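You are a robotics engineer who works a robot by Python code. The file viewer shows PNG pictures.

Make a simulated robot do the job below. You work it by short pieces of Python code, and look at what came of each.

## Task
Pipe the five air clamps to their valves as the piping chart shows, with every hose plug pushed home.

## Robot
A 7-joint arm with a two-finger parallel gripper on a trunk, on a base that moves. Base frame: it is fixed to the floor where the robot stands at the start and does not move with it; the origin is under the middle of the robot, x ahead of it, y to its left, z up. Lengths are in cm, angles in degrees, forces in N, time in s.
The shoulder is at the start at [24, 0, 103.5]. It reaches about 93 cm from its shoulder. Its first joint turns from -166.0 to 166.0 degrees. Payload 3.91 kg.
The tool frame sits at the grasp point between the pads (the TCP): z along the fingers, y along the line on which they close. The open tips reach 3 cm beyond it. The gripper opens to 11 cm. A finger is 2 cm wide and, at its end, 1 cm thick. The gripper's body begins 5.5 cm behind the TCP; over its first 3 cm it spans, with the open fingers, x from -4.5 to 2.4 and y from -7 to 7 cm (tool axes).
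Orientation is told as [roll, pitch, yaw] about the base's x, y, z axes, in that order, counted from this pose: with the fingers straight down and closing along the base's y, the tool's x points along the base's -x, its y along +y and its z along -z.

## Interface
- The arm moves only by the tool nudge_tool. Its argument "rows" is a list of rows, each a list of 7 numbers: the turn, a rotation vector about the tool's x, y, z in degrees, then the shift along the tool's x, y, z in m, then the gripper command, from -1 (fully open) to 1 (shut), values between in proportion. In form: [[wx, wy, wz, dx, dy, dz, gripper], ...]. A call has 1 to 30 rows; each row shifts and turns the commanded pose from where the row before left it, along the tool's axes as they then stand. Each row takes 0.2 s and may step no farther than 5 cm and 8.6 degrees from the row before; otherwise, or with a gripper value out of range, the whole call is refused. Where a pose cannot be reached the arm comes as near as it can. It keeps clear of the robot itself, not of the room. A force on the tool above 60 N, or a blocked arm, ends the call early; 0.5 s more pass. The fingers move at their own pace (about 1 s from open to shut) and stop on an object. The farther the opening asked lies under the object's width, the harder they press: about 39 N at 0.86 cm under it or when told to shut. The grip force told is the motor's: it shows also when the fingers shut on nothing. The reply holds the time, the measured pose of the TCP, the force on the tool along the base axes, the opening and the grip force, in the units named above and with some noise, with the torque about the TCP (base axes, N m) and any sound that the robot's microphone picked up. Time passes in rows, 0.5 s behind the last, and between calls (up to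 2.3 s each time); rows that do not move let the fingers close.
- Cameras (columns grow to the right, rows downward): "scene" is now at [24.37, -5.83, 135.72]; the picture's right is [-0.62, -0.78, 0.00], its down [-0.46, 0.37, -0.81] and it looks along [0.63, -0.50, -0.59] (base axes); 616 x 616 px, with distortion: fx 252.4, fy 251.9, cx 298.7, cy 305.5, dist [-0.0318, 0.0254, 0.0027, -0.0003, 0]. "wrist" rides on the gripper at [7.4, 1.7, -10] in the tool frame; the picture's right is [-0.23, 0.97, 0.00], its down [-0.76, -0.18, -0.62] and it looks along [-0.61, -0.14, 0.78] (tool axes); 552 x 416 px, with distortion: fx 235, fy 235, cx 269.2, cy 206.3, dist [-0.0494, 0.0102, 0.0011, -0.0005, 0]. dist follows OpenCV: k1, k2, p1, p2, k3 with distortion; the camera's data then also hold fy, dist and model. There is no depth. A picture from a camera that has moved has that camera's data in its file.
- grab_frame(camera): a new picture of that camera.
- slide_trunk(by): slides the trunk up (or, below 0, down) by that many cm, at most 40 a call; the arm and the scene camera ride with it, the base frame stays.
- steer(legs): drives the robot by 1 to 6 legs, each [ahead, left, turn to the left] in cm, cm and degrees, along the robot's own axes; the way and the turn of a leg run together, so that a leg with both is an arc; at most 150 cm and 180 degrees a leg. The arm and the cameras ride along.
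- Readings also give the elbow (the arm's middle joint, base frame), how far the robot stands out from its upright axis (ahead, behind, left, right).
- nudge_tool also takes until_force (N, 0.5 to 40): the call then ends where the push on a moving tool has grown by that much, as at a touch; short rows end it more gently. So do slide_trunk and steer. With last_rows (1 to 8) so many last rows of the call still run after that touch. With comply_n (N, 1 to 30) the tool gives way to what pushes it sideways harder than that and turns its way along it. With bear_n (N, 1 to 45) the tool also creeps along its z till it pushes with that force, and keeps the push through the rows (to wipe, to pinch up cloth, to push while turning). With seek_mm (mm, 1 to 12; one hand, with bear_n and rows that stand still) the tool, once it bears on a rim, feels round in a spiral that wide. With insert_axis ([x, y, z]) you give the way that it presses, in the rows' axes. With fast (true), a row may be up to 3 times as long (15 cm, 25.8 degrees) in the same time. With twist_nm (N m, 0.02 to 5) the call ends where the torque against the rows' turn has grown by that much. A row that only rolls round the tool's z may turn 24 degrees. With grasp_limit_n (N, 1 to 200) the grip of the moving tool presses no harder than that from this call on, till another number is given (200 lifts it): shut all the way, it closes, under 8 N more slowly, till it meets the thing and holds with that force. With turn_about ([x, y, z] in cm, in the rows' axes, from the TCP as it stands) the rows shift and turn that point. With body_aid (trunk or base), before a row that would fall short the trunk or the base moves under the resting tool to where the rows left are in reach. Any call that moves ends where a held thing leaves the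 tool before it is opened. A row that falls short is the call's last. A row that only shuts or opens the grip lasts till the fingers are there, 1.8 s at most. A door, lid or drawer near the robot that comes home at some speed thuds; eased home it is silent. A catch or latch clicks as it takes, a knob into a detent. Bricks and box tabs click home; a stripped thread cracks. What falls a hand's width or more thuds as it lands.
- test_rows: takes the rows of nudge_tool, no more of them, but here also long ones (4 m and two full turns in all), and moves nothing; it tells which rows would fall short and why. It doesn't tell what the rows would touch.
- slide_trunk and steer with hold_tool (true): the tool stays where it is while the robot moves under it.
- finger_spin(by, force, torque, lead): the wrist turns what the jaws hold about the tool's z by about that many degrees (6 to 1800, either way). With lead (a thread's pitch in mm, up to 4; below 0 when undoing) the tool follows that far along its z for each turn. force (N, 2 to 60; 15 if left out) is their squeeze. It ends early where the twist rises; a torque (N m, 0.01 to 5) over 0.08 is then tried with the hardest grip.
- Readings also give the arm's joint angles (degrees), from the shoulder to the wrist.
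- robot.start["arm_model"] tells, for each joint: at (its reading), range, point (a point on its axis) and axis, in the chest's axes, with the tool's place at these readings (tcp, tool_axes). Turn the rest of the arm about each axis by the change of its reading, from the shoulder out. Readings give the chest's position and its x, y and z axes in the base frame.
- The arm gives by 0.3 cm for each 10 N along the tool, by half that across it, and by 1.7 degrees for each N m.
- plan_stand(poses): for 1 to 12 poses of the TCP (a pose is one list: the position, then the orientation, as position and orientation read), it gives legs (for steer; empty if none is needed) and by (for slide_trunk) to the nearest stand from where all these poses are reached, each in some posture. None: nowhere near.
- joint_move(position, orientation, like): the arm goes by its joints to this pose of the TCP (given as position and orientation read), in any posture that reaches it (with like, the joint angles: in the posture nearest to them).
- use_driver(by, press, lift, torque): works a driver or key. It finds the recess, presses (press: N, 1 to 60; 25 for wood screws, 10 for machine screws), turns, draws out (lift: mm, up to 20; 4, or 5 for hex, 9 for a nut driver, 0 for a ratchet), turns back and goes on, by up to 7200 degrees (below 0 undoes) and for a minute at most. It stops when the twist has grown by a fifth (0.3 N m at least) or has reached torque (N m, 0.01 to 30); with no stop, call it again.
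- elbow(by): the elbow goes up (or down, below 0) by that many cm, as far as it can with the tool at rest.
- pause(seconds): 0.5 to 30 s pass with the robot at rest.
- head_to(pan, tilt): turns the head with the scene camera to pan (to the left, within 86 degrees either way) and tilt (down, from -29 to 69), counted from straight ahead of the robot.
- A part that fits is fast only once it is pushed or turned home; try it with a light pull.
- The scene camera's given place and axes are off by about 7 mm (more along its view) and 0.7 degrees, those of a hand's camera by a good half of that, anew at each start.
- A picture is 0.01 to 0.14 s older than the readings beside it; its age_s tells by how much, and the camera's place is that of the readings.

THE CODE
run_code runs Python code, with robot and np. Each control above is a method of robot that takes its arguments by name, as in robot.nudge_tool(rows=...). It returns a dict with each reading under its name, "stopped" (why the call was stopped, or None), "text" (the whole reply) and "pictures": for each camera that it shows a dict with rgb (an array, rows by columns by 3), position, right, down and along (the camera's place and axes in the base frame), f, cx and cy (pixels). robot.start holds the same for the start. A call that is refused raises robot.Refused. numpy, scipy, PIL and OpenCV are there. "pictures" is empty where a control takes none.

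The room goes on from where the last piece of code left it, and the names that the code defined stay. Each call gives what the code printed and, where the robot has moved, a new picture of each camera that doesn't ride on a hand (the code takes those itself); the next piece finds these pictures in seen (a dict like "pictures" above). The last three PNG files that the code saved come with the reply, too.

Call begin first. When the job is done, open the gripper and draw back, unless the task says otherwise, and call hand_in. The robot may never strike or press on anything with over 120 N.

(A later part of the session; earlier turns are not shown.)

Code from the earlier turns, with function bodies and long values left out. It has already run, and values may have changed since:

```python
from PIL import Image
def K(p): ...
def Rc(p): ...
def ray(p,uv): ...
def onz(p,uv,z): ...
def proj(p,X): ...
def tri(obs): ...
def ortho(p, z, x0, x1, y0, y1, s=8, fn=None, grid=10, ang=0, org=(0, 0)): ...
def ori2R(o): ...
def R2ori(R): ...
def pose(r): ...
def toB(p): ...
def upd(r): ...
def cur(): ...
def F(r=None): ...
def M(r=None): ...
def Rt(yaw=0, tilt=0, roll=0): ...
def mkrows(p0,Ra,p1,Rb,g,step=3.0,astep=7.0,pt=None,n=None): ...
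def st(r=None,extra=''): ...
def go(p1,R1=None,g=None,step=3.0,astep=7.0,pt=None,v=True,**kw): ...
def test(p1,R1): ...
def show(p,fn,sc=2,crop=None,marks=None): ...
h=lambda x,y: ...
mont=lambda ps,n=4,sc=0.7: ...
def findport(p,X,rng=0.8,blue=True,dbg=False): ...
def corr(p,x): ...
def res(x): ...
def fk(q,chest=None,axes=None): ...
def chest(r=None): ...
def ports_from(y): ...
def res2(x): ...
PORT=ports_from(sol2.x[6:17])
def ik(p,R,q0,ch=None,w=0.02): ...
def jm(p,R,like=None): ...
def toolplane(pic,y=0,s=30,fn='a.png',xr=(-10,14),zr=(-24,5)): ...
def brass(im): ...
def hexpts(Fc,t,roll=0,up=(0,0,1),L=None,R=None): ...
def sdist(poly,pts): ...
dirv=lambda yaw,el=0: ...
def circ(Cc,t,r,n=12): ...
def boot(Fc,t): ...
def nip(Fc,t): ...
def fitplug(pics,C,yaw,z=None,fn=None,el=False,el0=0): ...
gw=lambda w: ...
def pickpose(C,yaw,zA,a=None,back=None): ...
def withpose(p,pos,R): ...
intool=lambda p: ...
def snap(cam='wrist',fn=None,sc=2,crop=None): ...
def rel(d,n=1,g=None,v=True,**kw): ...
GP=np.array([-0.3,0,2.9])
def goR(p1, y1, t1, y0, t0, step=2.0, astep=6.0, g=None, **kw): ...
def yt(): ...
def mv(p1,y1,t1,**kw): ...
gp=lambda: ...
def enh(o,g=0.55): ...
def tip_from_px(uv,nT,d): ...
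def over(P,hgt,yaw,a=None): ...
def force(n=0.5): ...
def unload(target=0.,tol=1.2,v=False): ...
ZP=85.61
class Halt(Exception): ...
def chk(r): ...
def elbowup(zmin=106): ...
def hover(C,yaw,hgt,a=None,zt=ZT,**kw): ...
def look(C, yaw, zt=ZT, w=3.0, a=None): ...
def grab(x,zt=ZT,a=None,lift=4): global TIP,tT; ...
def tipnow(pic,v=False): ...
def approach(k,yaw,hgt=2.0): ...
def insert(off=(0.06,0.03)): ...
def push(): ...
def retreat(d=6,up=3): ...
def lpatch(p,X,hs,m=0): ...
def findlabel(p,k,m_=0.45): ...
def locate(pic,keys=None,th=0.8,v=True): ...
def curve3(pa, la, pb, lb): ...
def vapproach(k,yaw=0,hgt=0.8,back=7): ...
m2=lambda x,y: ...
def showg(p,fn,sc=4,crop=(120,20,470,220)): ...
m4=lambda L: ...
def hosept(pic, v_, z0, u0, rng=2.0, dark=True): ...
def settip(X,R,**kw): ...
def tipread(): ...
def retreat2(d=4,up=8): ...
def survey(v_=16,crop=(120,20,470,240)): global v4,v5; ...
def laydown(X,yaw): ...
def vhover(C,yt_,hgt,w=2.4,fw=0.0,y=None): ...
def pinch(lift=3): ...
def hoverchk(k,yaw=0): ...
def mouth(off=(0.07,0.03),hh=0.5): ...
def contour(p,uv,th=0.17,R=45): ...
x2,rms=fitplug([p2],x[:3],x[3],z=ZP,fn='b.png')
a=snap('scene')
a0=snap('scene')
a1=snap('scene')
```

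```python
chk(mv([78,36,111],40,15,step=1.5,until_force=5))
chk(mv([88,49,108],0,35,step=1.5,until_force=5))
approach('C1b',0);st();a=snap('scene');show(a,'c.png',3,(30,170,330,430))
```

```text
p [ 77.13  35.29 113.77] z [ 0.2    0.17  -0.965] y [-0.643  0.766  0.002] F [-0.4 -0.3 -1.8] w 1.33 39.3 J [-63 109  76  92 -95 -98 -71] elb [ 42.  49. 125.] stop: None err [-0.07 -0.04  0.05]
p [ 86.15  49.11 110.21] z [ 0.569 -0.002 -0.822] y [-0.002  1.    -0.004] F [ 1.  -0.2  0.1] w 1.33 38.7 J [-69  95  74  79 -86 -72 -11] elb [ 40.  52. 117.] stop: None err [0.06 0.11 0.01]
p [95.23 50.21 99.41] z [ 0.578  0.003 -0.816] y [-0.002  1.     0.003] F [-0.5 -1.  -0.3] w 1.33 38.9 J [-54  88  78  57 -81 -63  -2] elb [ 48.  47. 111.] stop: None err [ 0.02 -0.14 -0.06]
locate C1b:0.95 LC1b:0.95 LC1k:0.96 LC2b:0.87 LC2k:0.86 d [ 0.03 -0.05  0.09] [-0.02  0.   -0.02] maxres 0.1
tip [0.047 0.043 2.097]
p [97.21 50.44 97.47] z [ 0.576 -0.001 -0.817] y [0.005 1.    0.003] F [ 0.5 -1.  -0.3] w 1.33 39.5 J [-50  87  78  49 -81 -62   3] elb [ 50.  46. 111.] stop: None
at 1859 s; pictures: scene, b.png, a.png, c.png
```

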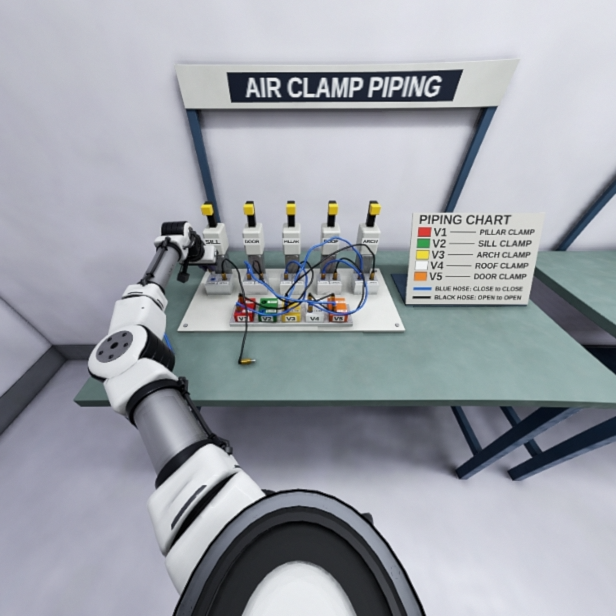

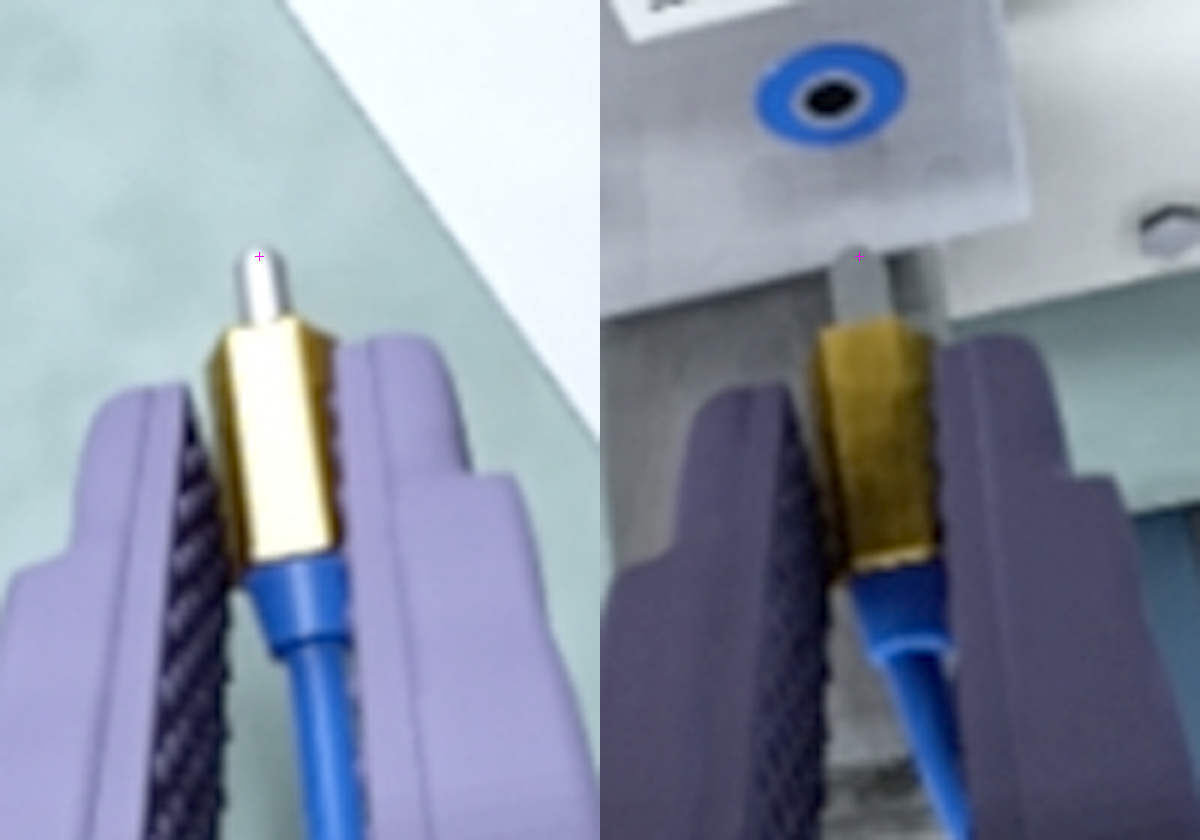

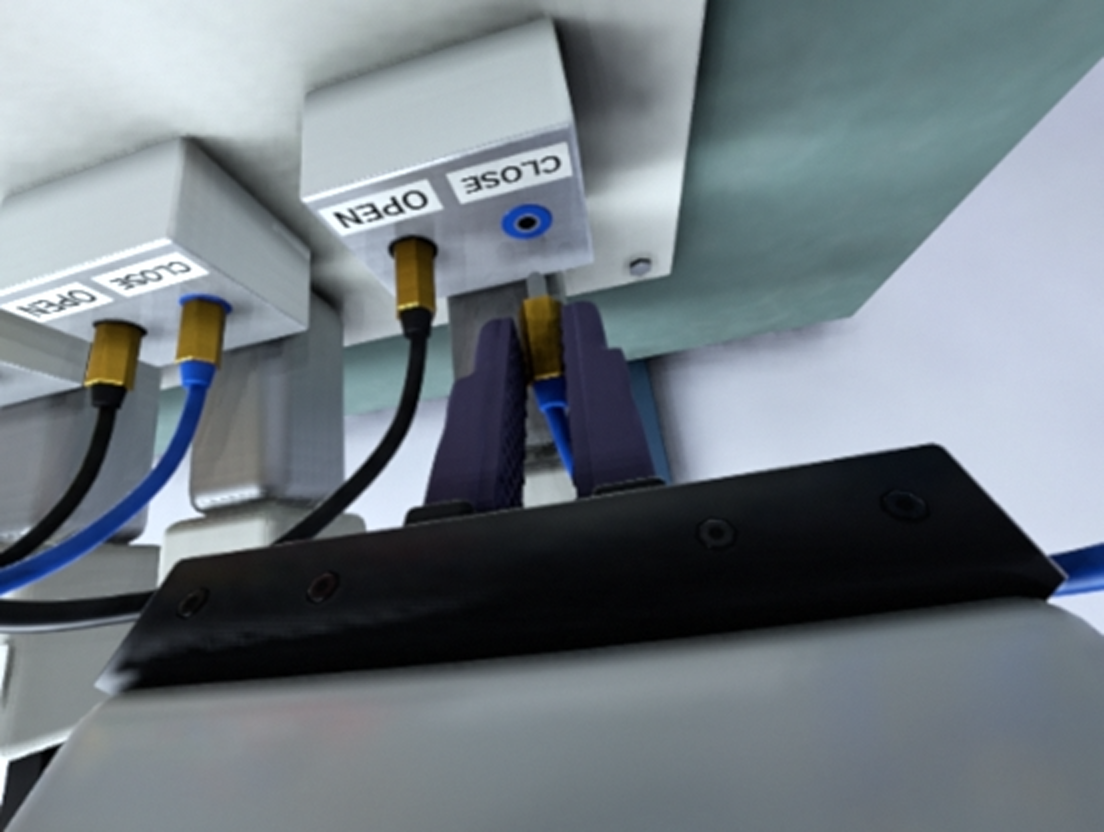

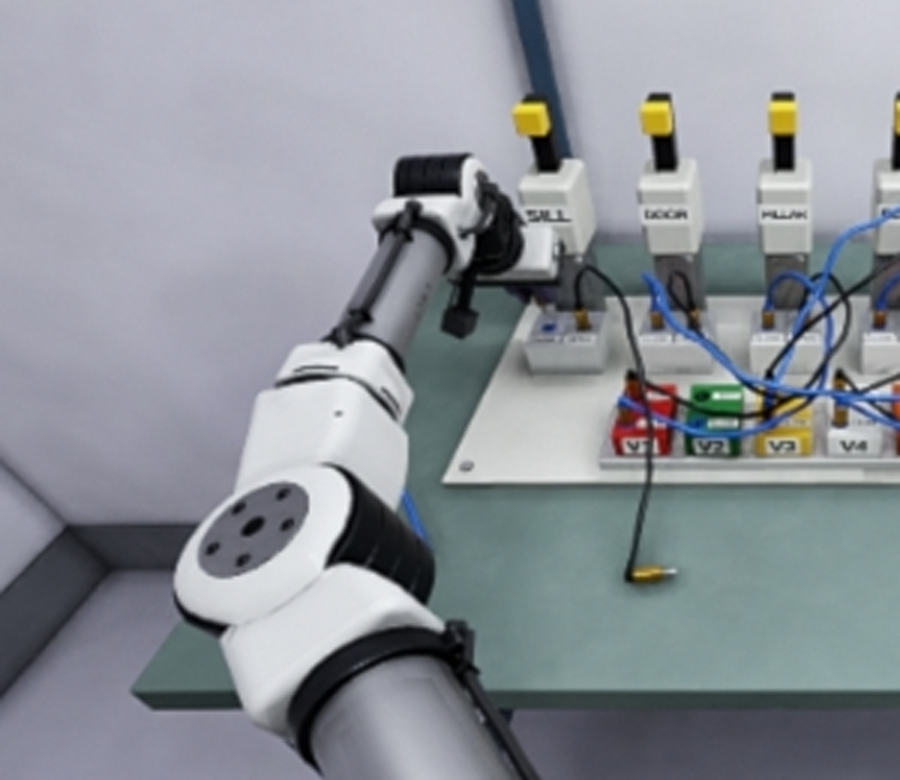

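```python
insert(off=(0.08,0.03));retreat2()
chk(mv([80,48,112],0,20,until_force=5))
a=snap('scene');show(a,'c.png',3,(30,170,330,430))
```

```text
at mouth [-0.001 -0.081  0.454]
at mouth [-0.021  0.04   0.452]
first touch [ 0.139  0.037 -0.631] [ 0.229  1.326 -1.4  ]
  push [2.7 0.2 6.3] -0.72
  push [-0.3 -0.7 11.5] -0.89
HEARD snap
  push [-0.5 -0.8 10.2] -1.24
  push [ 0.1  0.3 14.9] -1.25
pushed [ 0.146  0.038 -1.275]
pull [-0.605  0.21  -5.1  ] [ 0.153  0.03  -1.294]
p [ 92.07  50.45 105.68] z [ 0.576  0.    -0.817] y [0.003 1.    0.003] F [-0.3  0.3 -1. ] w 2.85 0.1 J [-60  90  74  65 -80 -69  -4] elb [ 45.  49. 114.] stop: None 
p [ 78.74  48.02 114.73] z [ 0.344  0.    -0.939] y [-0.  1.  0.] F [-0.2  0.7 -0.3] w 2.85 0.1 J [-71 100  70  82 -93 -92 -13] elb [ 39.  53. 120.] stop: None err [0.02 0.02 0.11]
at 1896 s; pictures: scene, b.png, a.png, c.png
```

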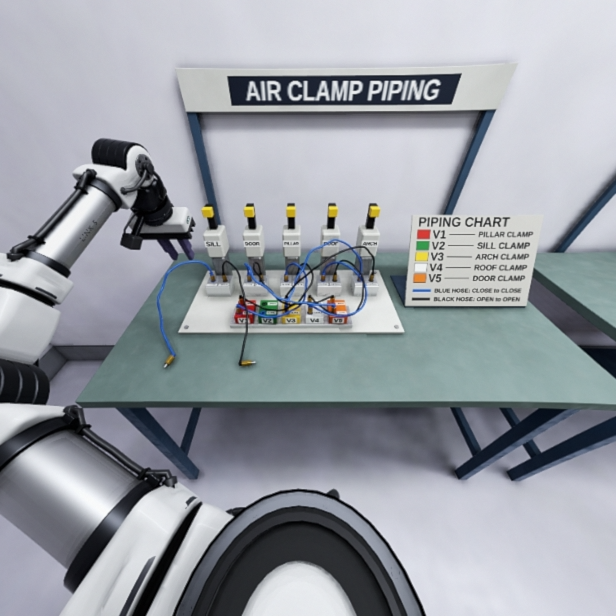

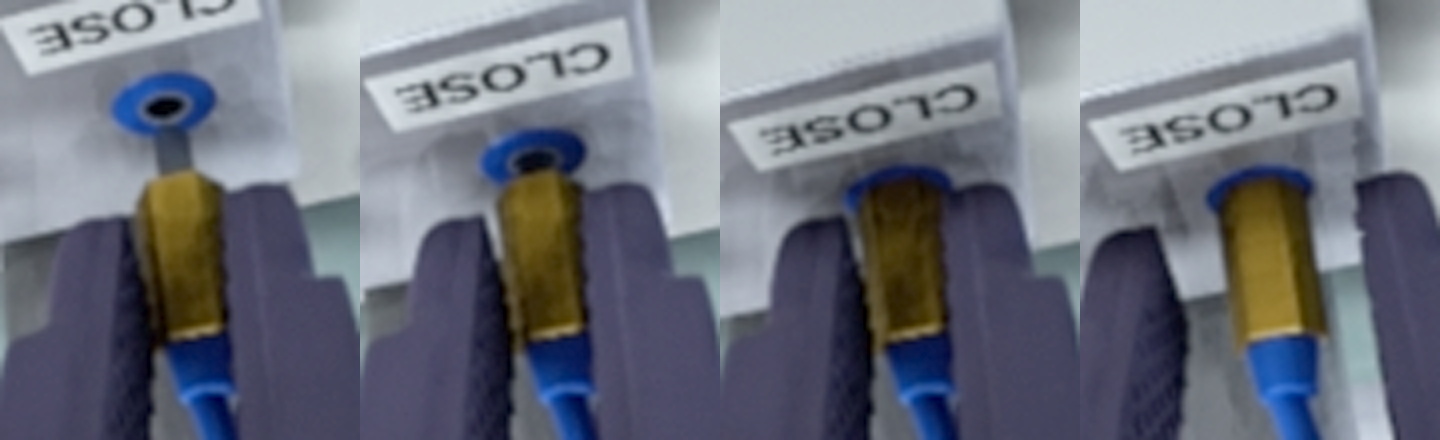

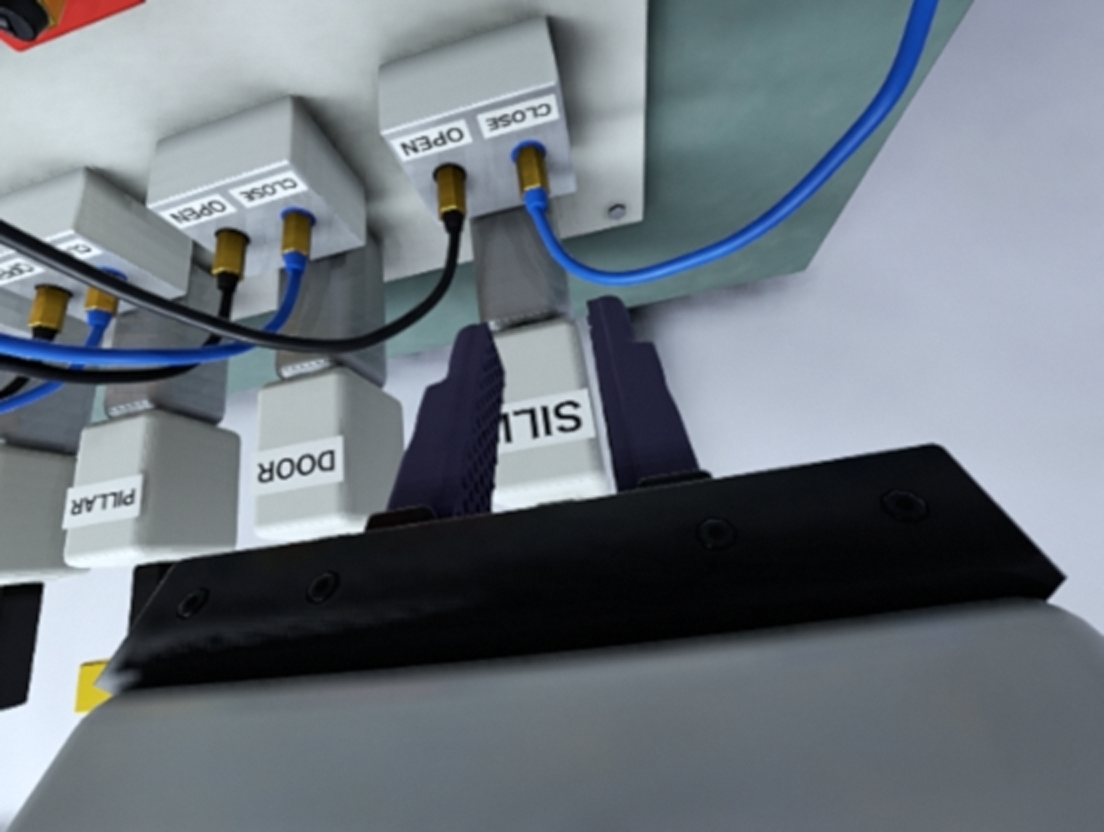

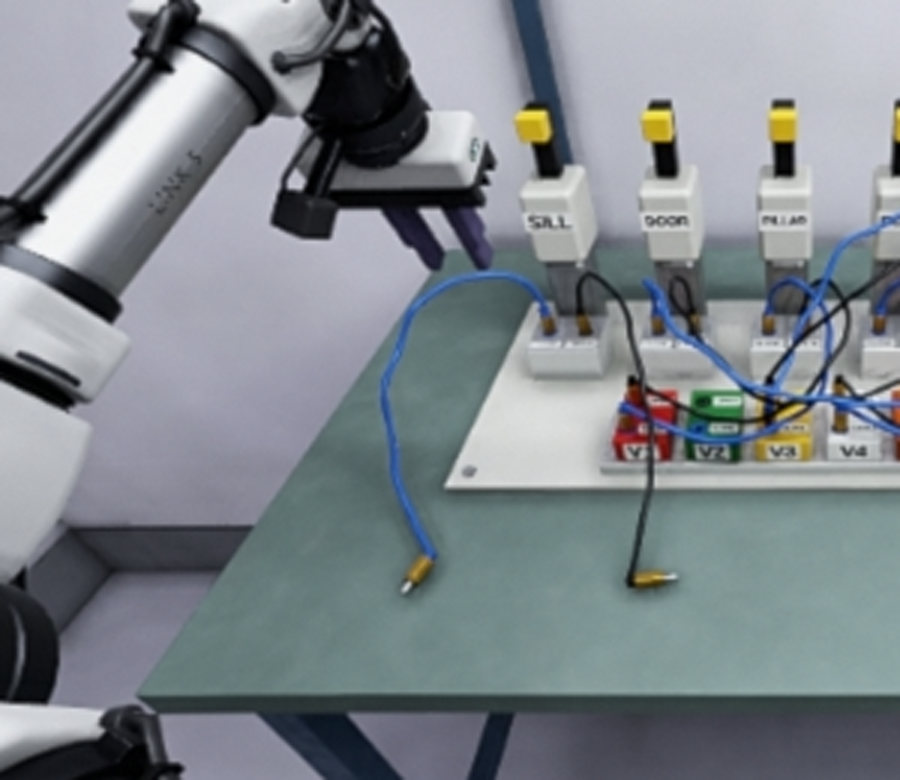

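```python
chk(mv([68,36,104],45,0,g=gw(2.3),until_force=6));chk(mv([66,32,100],93,0,until_force=6))
a=snap('scene');p1=snap();x,rms=fitplug([p1],np.array([67,32,ZP]),273,z=ZP);print(x,rms)
vhover(x[:3],x[3],4,w=2.3,fw=0.6);p1=snap(fn='a.png');x,rms=fitplug([p1],x[:3],x[3],z=ZP,fn='b.png');print(x,rms)
```

```text
p [ 67.77  35.73 107.01] z [-0.005 -0.002 -1.   ] y [-0.706  0.708  0.002] F [ 0.3 -0.3 -0.7] w 2.31 0.1 J [ -75  103   78  106 -107  -97  -79] elb [ 37.  53. 122.] stop: None err [-0.01 -0.06  0.11]
p [ 65.99  31.78 102.92] z [-0.004  0.002 -1.   ] y [-0.999 -0.054  0.003] F [0.3 0.8 0.3] w 2.31 0.1 J [ -75  106   84  114 -107  -89 -133] elb [ 37.  53. 123.] stop: None err [-0.02  0.08  0.02]
[ 67.342  34.739  85.61  277.64    0.952   0.079   0.   ] 0.17
p [67.57 34.04 91.9 ] z [ 0.004 -0.003 -1.   ] y [-0.991 -0.131 -0.003] F [-0.3  0.1  0.9] w 2.31 0.1 J [ -74   98   96  113  -95  -81 -136] elb [ 37.  53. 118.] stop: None err [ 0.08 -0.11 -0.1 ]
[ 67.339  34.585  85.61  277.965   1.416   0.313   0.   ] 0.2
at 1912 s; pictures: scene, a.png, b.png
```

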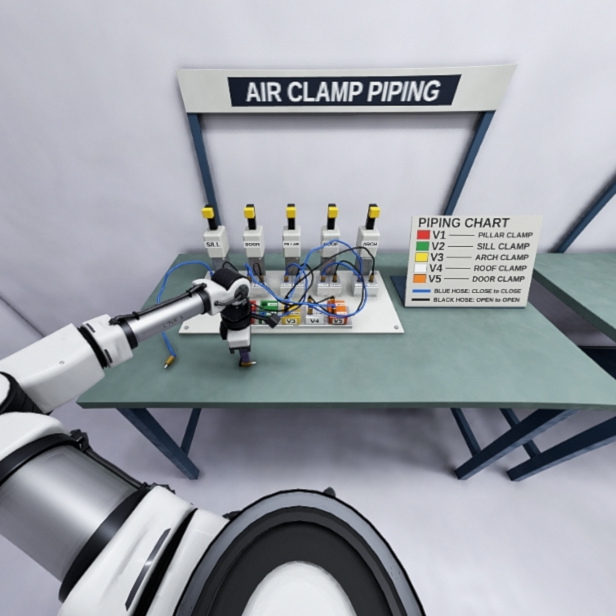

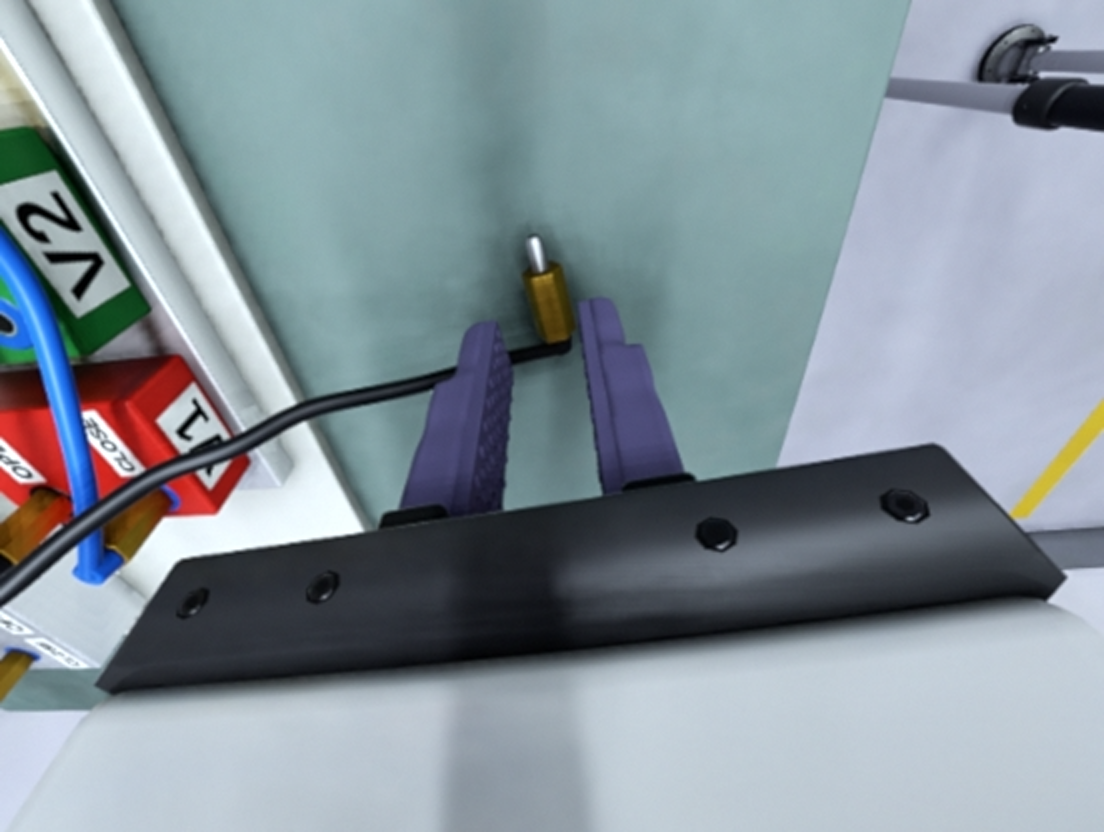

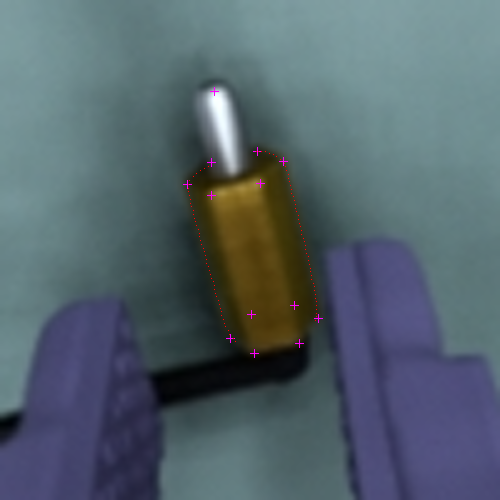

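```python
vhover(x[:3],x[3],1.7,w=2.3,fw=0.6);pinch(1.5)
laydown([63,38],55)
ANG,BACK=45,1.8
p1=snap(fn='a.png');x,rms=fitplug([p1],np.array([63.4,38.5,ZP]),235,z=ZP);print(x,rms)
x=look(x[:3],x[3],w=2.4);grab(x)
```

```text
p [67.45 34.   89.63] z [ 0.005  0.001 -1.   ] y [-0.99  -0.139 -0.005] F [ 0.4  0.5 -0.7] w 2.31 0.0 J [ -73   98   99  113  -94  -79 -137] elb [ 38.  54. 117.] stop: None err [-0.05 -0.   -0.07]
touch 84.96 True
p [67.57 34.02 89.59] z [ 0.005  0.001 -1.   ] y [-0.99  -0.139 -0.005] F [ 0.3 -0.3 -0.9] w 1.33 39.1 J [ -73   97   99  113  -93  -79 -137] elb [ 38.  53. 117.] stop: None 
p [62.74 37.75 89.26] z [-0.007  0.003 -1.   ] y [-0.819  0.574  0.007] F [-0.1  0.3 -0.4] w 1.33 39.0 J [-83  98  99 119 -93 -79 -90] elb [ 32.  55. 116.] stop: None err [-0.09 -0.01  0.11]
down 85.17 True
[ 63.079  38.364  85.61  235.439   0.518   0.193  -0.   ] 0.22
p [64.16 39.84 94.87] z [-0.399 -0.579 -0.711] y [-0.821  0.571 -0.005] F [-0.1  0.5  0.4] w 2.43 0.1 J [ -76   88   92   85 -129 -106  -70] elb [ 36.  54. 111.] stop: None err [-0.   -0.1   0.04]
fit1 [ 63.058  38.333  85.61  235.438   0.855   0.199   0.   ] 0.23
p [64.12 40.03 90.28] z [-0.4   -0.585 -0.706] y [-0.826  0.563  0.001] F [ 0.4  0.5 -0.3] w 2.43 0.0 J [ -75   84   95   84 -125 -104  -68] elb [ 36.  54. 108.] stop: None err [-0.03  0.13 -0.05]
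fit2 [ 63.051  38.335  85.61  235.582   1.079   0.132  -0.   ] 0.21
touch A [63.349 38.745 84.932] True
in tool [0.689 0.017 3.827] [ 0.707 -0.005  0.707] roll 2.0 0.26
p [64.18 39.78 91.82] z [-0.399 -0.587 -0.705] y [-0.827  0.562  0.001] F [-0.4  0.6  0.1] w 1.33 38.8 J [ -75   84   93   84 -126 -105  -69] elb [ 36.  54. 109.] stop: None
at 1938 s; pictures: scene, a.png, b.png
```

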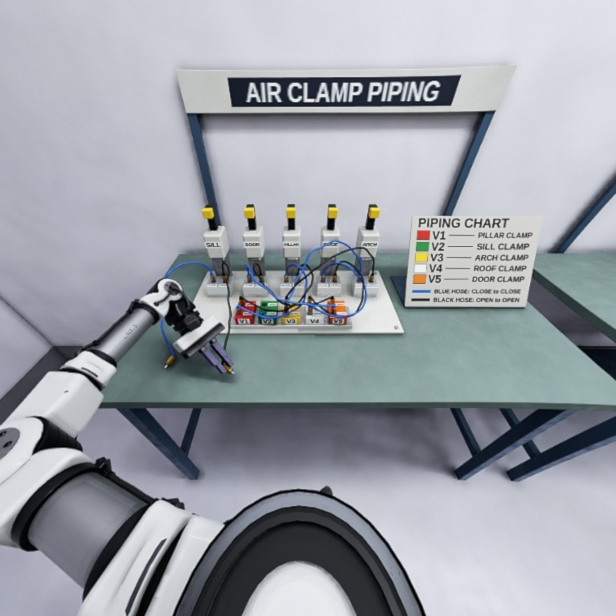

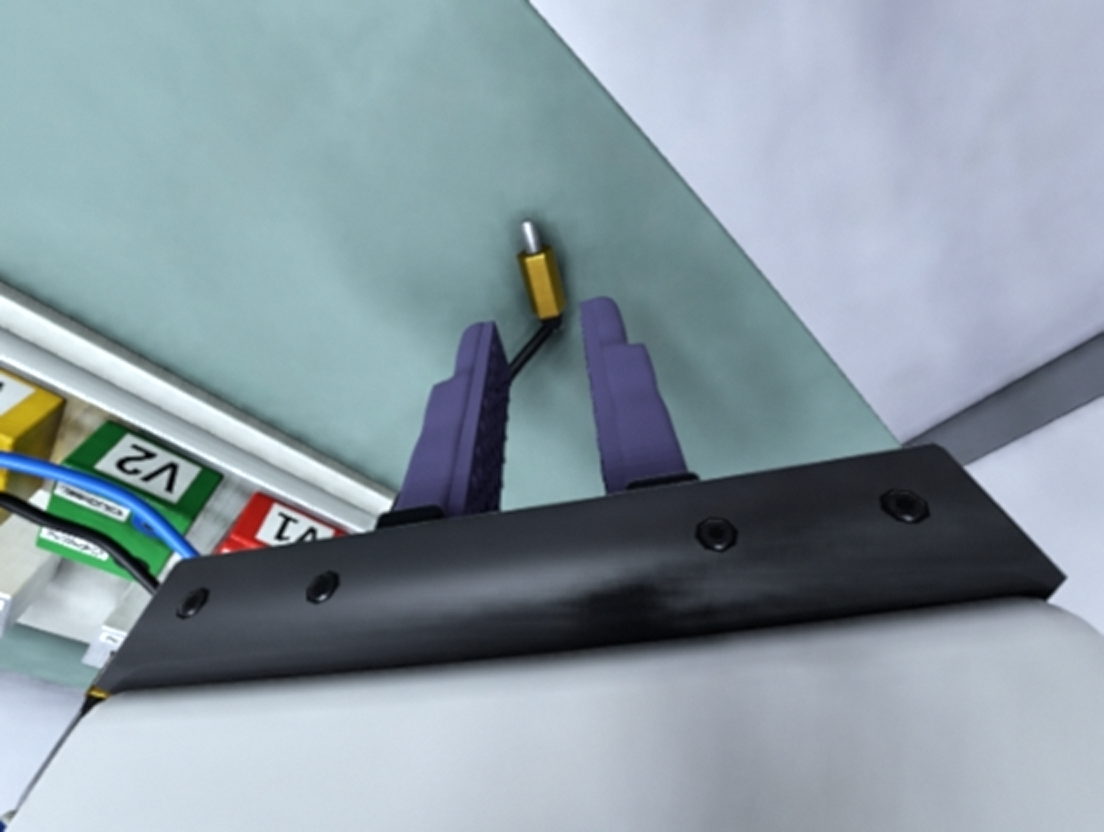

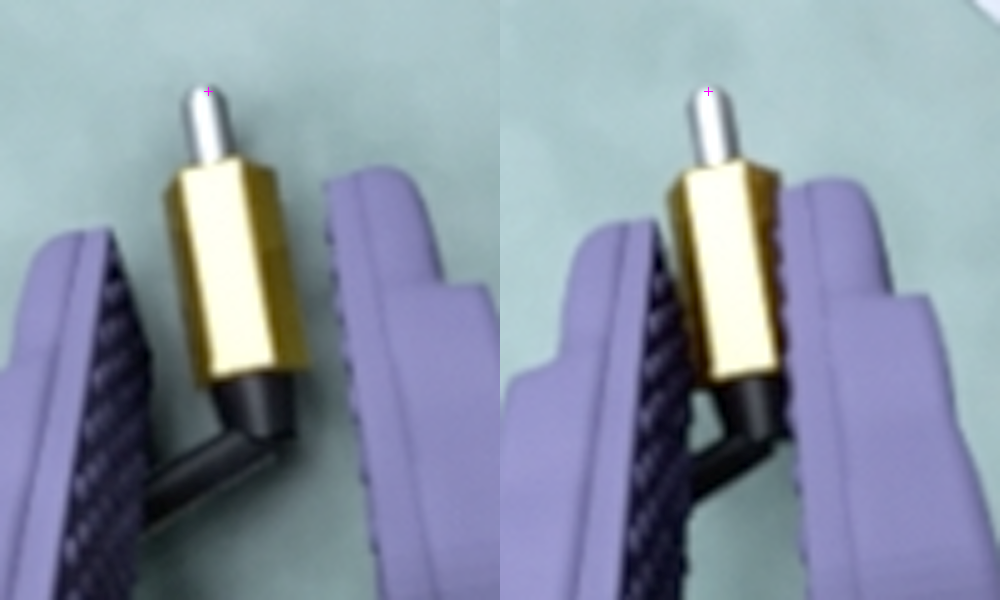

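```python
chk(mv([65,45,98],30,-10,step=1.5,until_force=5))
chk(mv([73,46,101],0,30,step=1.5,until_force=5))
P=PORT['V2k'];p_,R_=over(P+[-10,0,0],4.2,0)
chk(mv(p_+R_@GP,0,45,step=1.0,until_force=5));elbowup()
b=snap(fn='a.png');a=snap('scene');show(a,'b.png',3,(100,170,400,430))
```

```text
p [ 65.11  45.12 100.95] z [-0.146 -0.081 -0.986] y [-0.495  0.869  0.002] F [ 0.7 -0.2 -0.2] w 1.33 38.9 J [ -81  100   87   99 -108  -98  -48] elb [ 33.  55. 119.] stop: None err [-0.07  0.01  0.04]
p [ 71.19  46.05 103.47] z [ 0.495 -0.004 -0.869] y [ 0.001  1.    -0.005] F [-0.9 -0.3  0.6] w 1.33 39.2 J [-91  93  80 112 -86 -71 -23] elb [ 27.  56. 115.] stop: None err [-0.1   0.05  0.11]
p [74.43 31.02 99.1 ] z [ 0.711  0.002 -0.703] y [-0.003  1.    -0.   ] F [0.1 0.2 0.2] w 1.33 39.5 J [-81  86  87 129 -53 -65 -54] elb [ 33.  55. 111.] stop: None err [ 0.09  0.06 -0.26]
at 1952 s; pictures: scene, a.png, b.png
```

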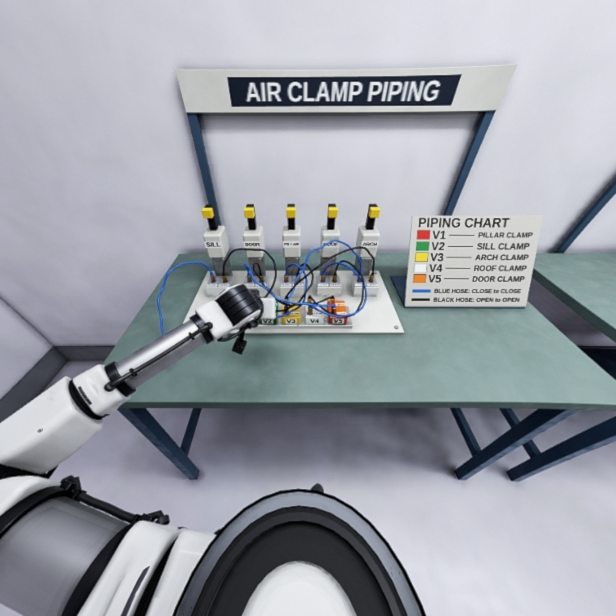

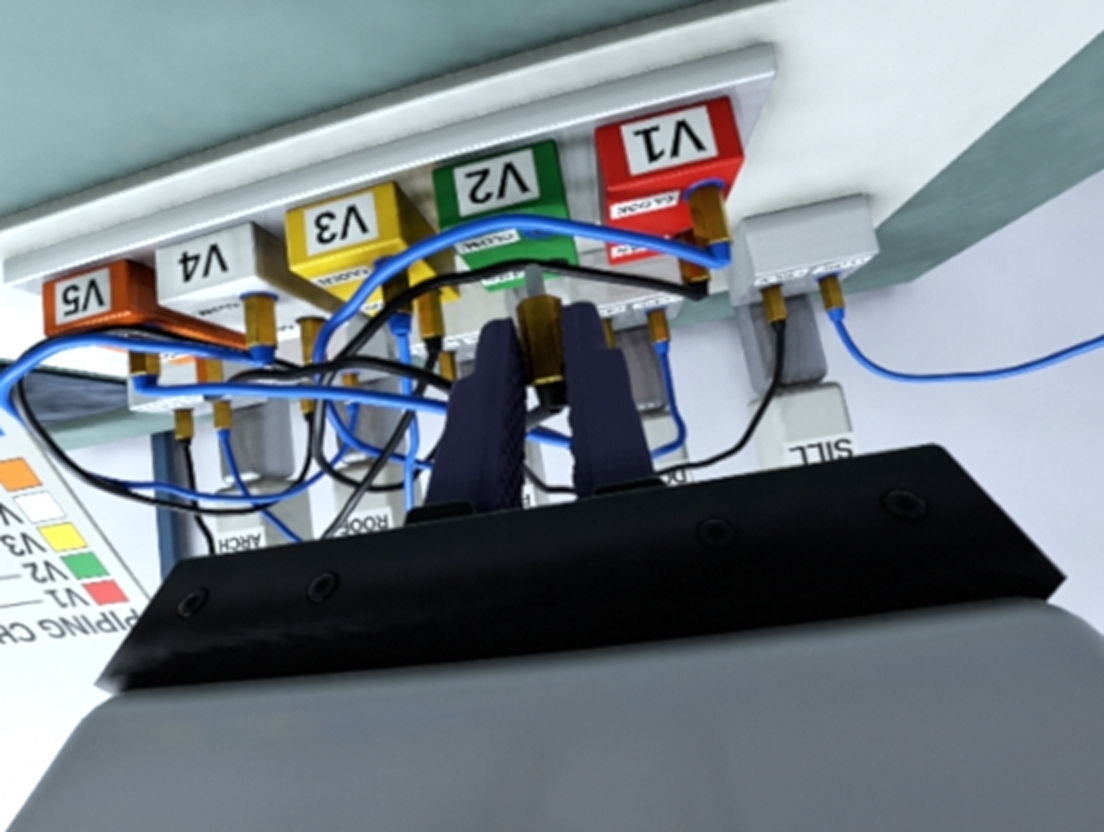

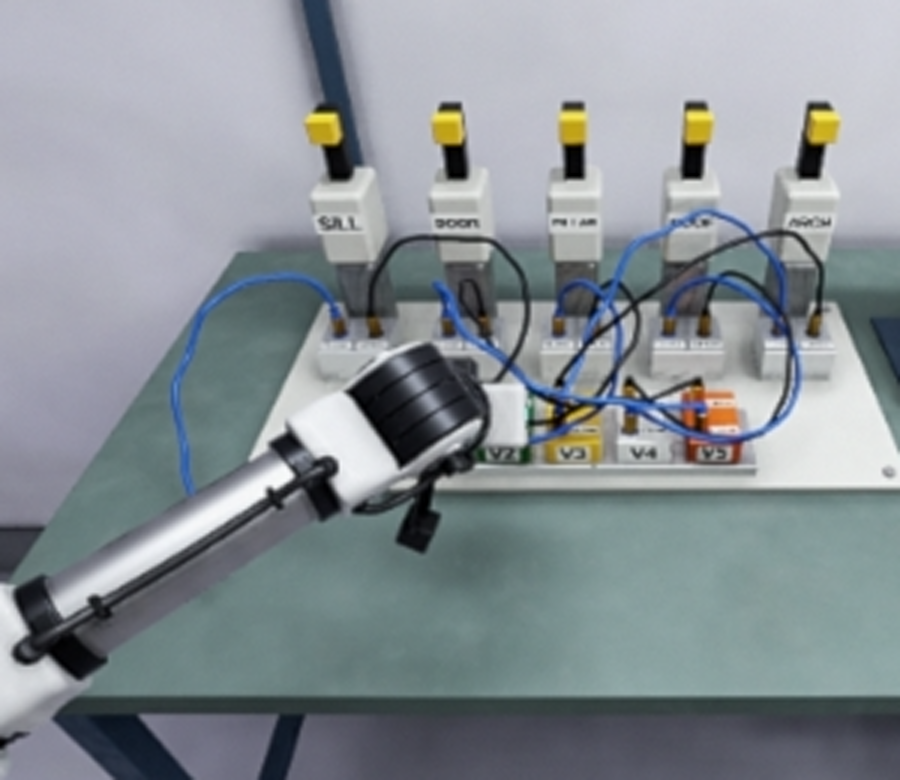

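```python
p_,R_=over(P+[-5,0,0],3.3,0);chk(go(p_,R_,step=0.6,until_force=5));b0=snap()
p_,R_=over(P+[0.2,0,0],3.1,0);chk(go(p_,R_,step=0.5,until_force=5));hoverchk('V2k')
a=snap('scene');show(a,'c.png',4,(180,210,360,350))
```

```text
p [79.38 30.98 98.61] z [ 0.703 -0.001 -0.711] y [-0.001  1.    -0.001] F [-0.5  0.5 -0.3] w 1.33 38.9 J [-74  86  88 119 -54 -63 -52] elb [ 37.  54. 111.] stop: None err [0.05 0.02 0.15] 0.31
p [84.46 31.03 98.2 ] z [ 0.708 -0.005 -0.706] y [ 0.006  1.    -0.001] F [-0.5 -0.3  0.2] w 1.33 39.1 J [-68  87  87 110 -56 -61 -49] elb [ 41.  52. 110.] stop: None err [-0.08  0.06 -0.06] 0.39
locate V2b:0.82 LV1k:0.88 LV2b:0.85 LV2k:0.94 d [ 0.13 -0.14  0.04] [-0.02 -0.06 -0.03] maxres 0.2
tip [ 0.266 -0.099  3.089] F [-0.508 -0.32   0.2  ]
at 1958 s; pictures: scene, b.png, a.png, c.png
```

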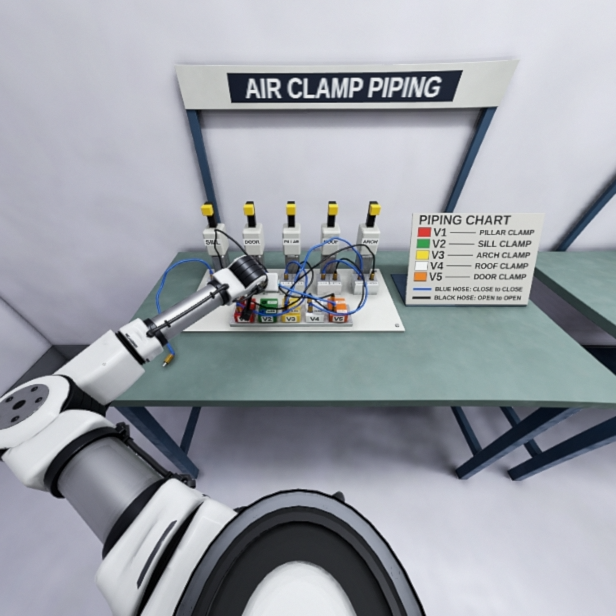

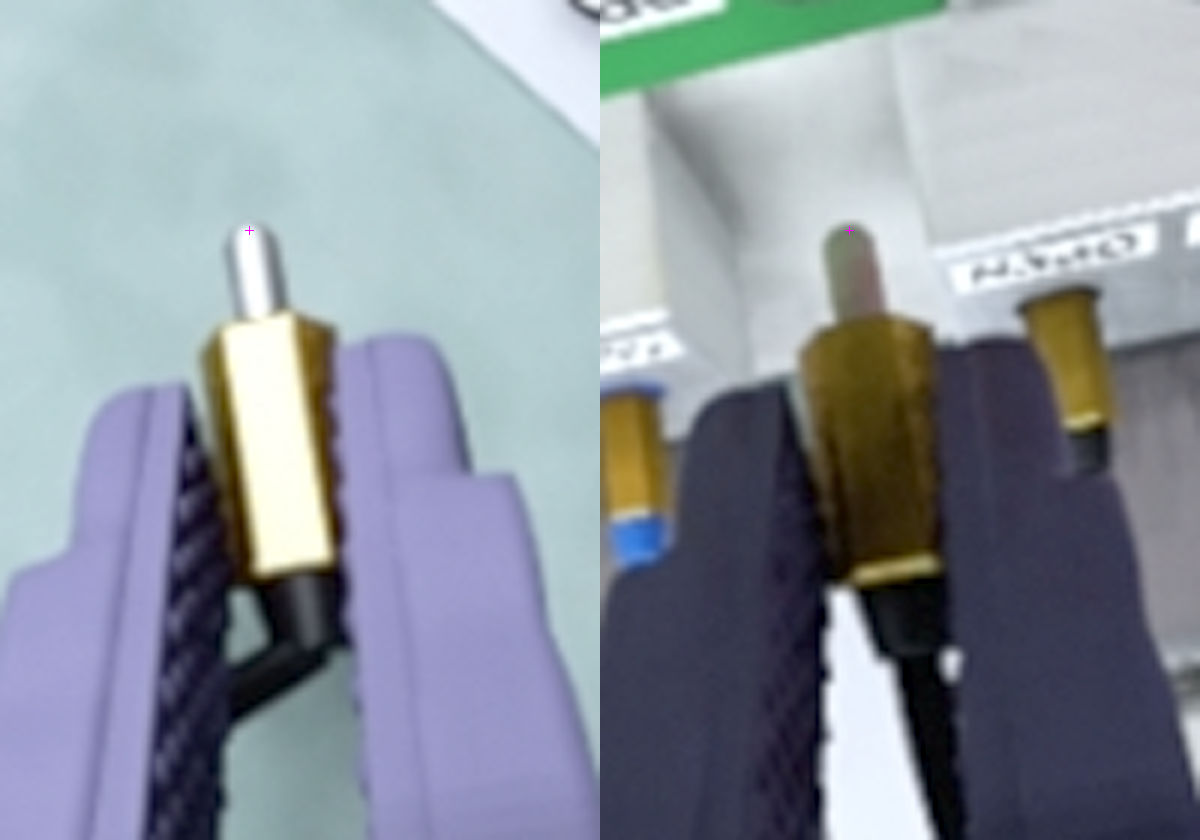

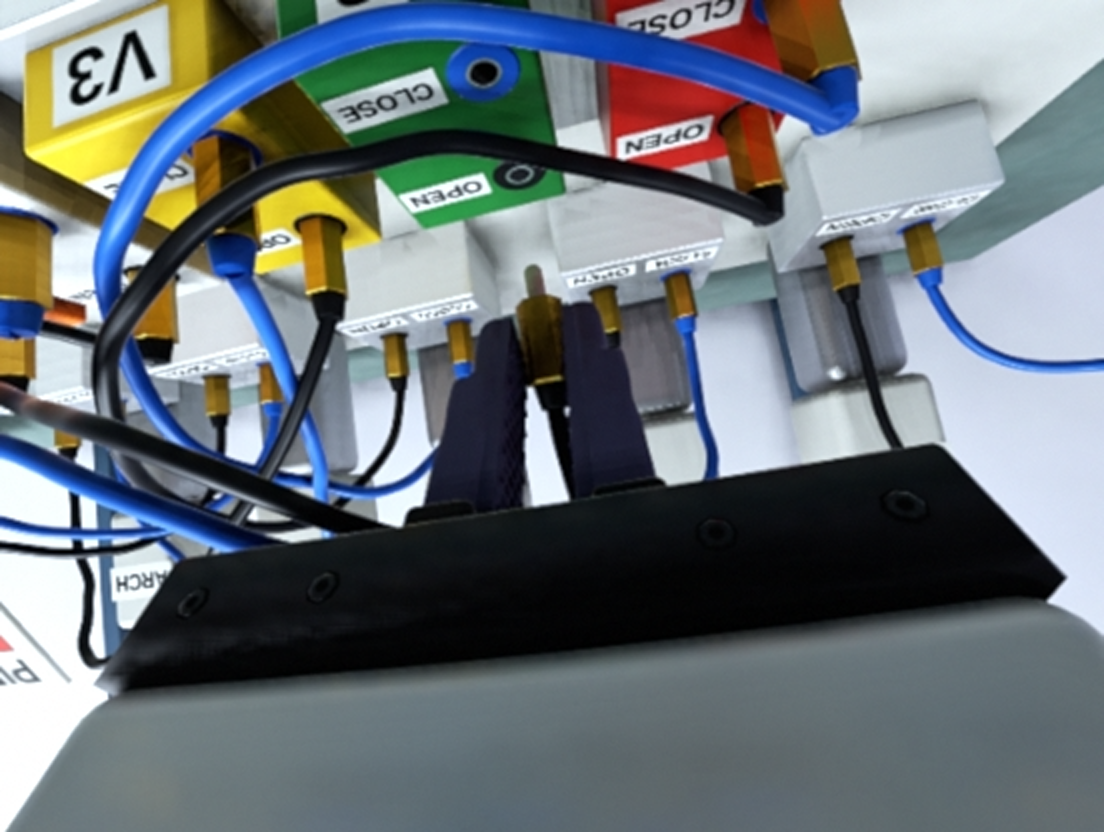

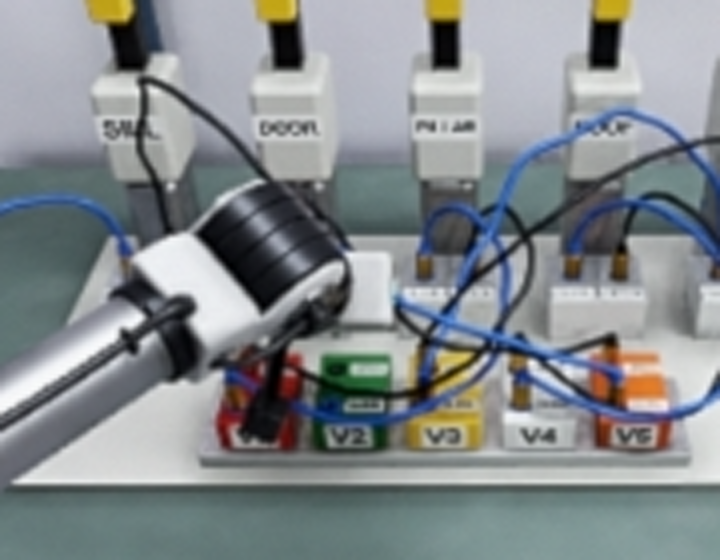

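```python
p_,R_=over(P+[0.05,0.05,0],1.5,0);chk(go(p_,R_,step=0.4,until_force=5));hoverchk('V2k');mouth()
```

```text
p [84.46 31.   96.68] z [ 0.707 -0.002 -0.707] y [0.003 1.    0.   ] F [ 0.2 -0.1 -0.7] w 1.33 38.6 J [-68  86  88 110 -54 -60 -49] elb [ 41.  52. 110.] stop: None err [ 0.08 -0.02  0.02] 0.20
locate LV1b:0.78 LV1k:0.86 LV2b:0.87 LV2k:0.91 d [ 0.16 -0.04 -0.  ] [-0.   -0.07 -0.04] maxres 0.1
tip [ 0.294 -0.019  1.522] F [ 0.191 -0.116 -0.7  ]
locate LV1b:0.84 LV2b:0.84 d [-0.02 -0.05  0.06] [-0.01 -0.01  0.  ] maxres 0.0
[0.014 0.012 0.511] [0.034 0.063 0.452] [0.561 0.235 0.   ]
locate LV1b:0.84 LV2b:0.84 d [-0.02 -0.05  0.06] [-0.01 -0.01  0.  ] maxres 0.0
[0.014 0.012 0.511] [0.034 0.063 0.452] [0.561 0.235 0.   ]
at 1960 s; pictures: scene, a.png, b.png
```

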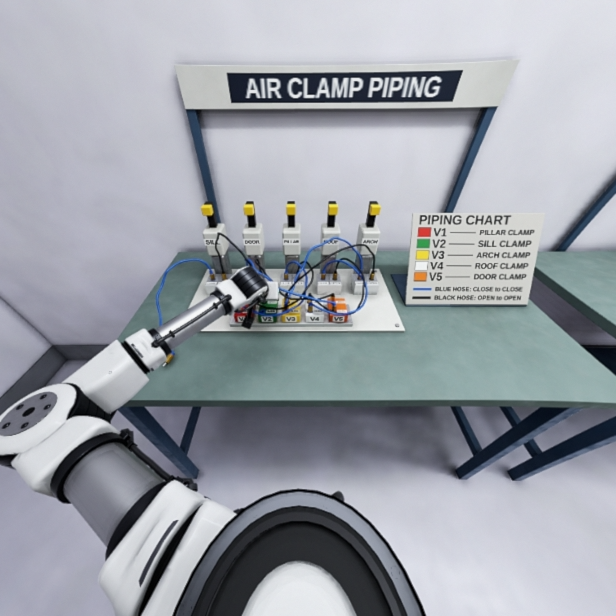

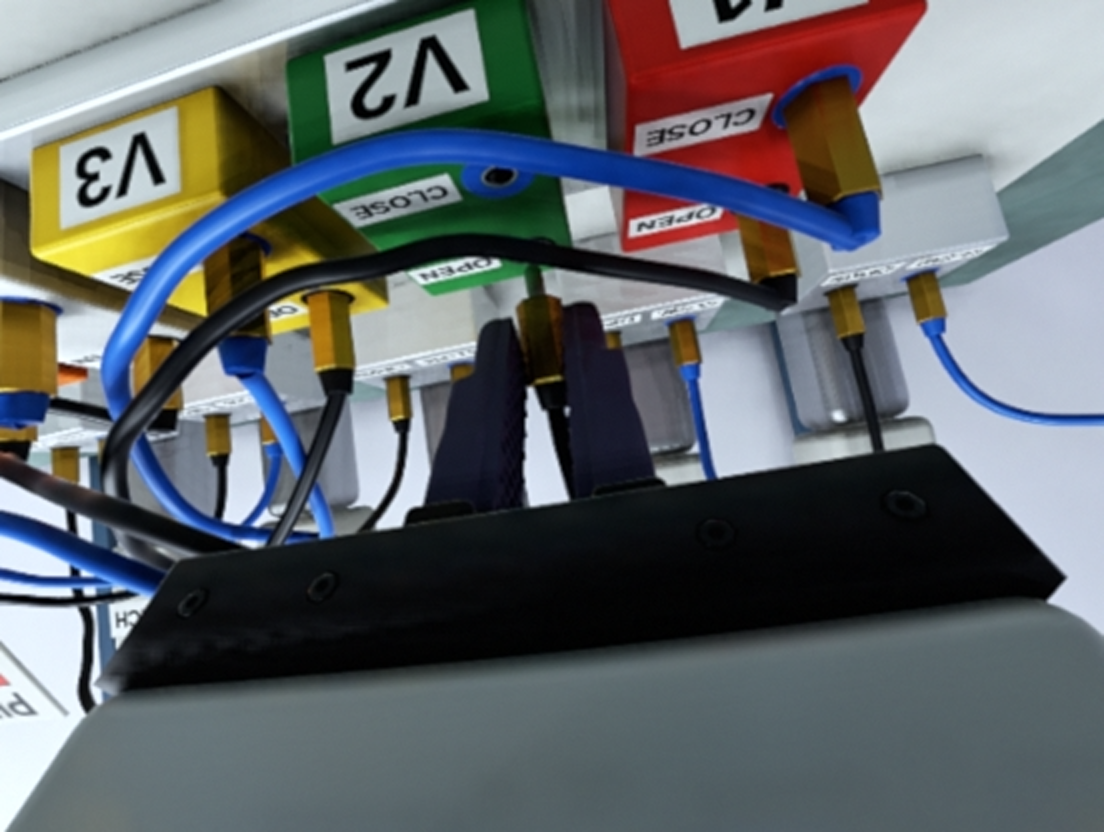

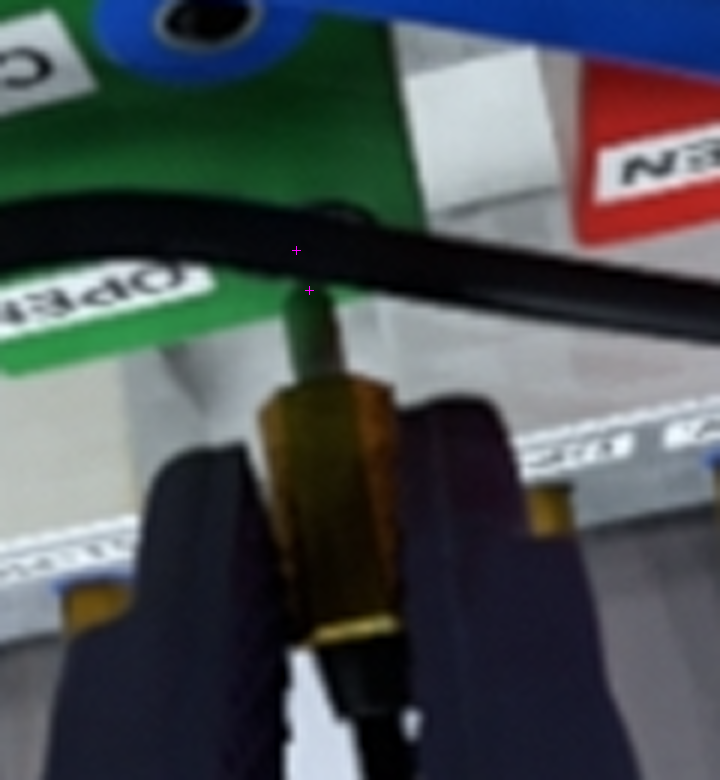

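```python
insert(off=(0.07,0.03))
z=cur()[1][:,2];chk(rel(-z*2.5+[-0.5,0,0.3],5,until_force=4));b0=snap()
chk(rel([-5,0,2],8,until_force=4));b=snap(fn='a.png')
```

```text
at mouth [ 0.048 -0.019  0.423]
at mouth [-0.062  0.079  0.432]
first touch [ 0.09   0.049 -0.572] [-0.129  0.392 -1.3  ]
  push [ 2.6 -0.4  7.3] -0.71
  push [ 0.8  0.8 13.7] -0.94
HEARD snap
  push [ 1.3  0.1 11.8] -1.38
  push [ 1.3 -0.2 17.4] -1.37
pushed [ 0.067  0.032 -1.262]
pull [ 1.736  0.621 -4.8  ] [ 0.099  0.041 -1.286]
p [82.   30.92 95.91] z [ 0.708 -0.001 -0.706] y [-0.001  1.    -0.001] F [ 0.7 -0.5 -1.3] w 2.84 0.1 J [-71  83  89 114 -51 -62 -51] elb [ 39.  53. 108.] stop: None 
p [76.91 30.98 97.84] z [ 0.708  0.002 -0.706] y [-0.003  1.     0.   ] F [-0.4  1.  -0.4] w 2.84 0.0 J [-78  84  88 124 -52 -65 -53] elb [ 35.  54. 109.] stop: None
at 1985 s; pictures: scene, b.png, a.png
```

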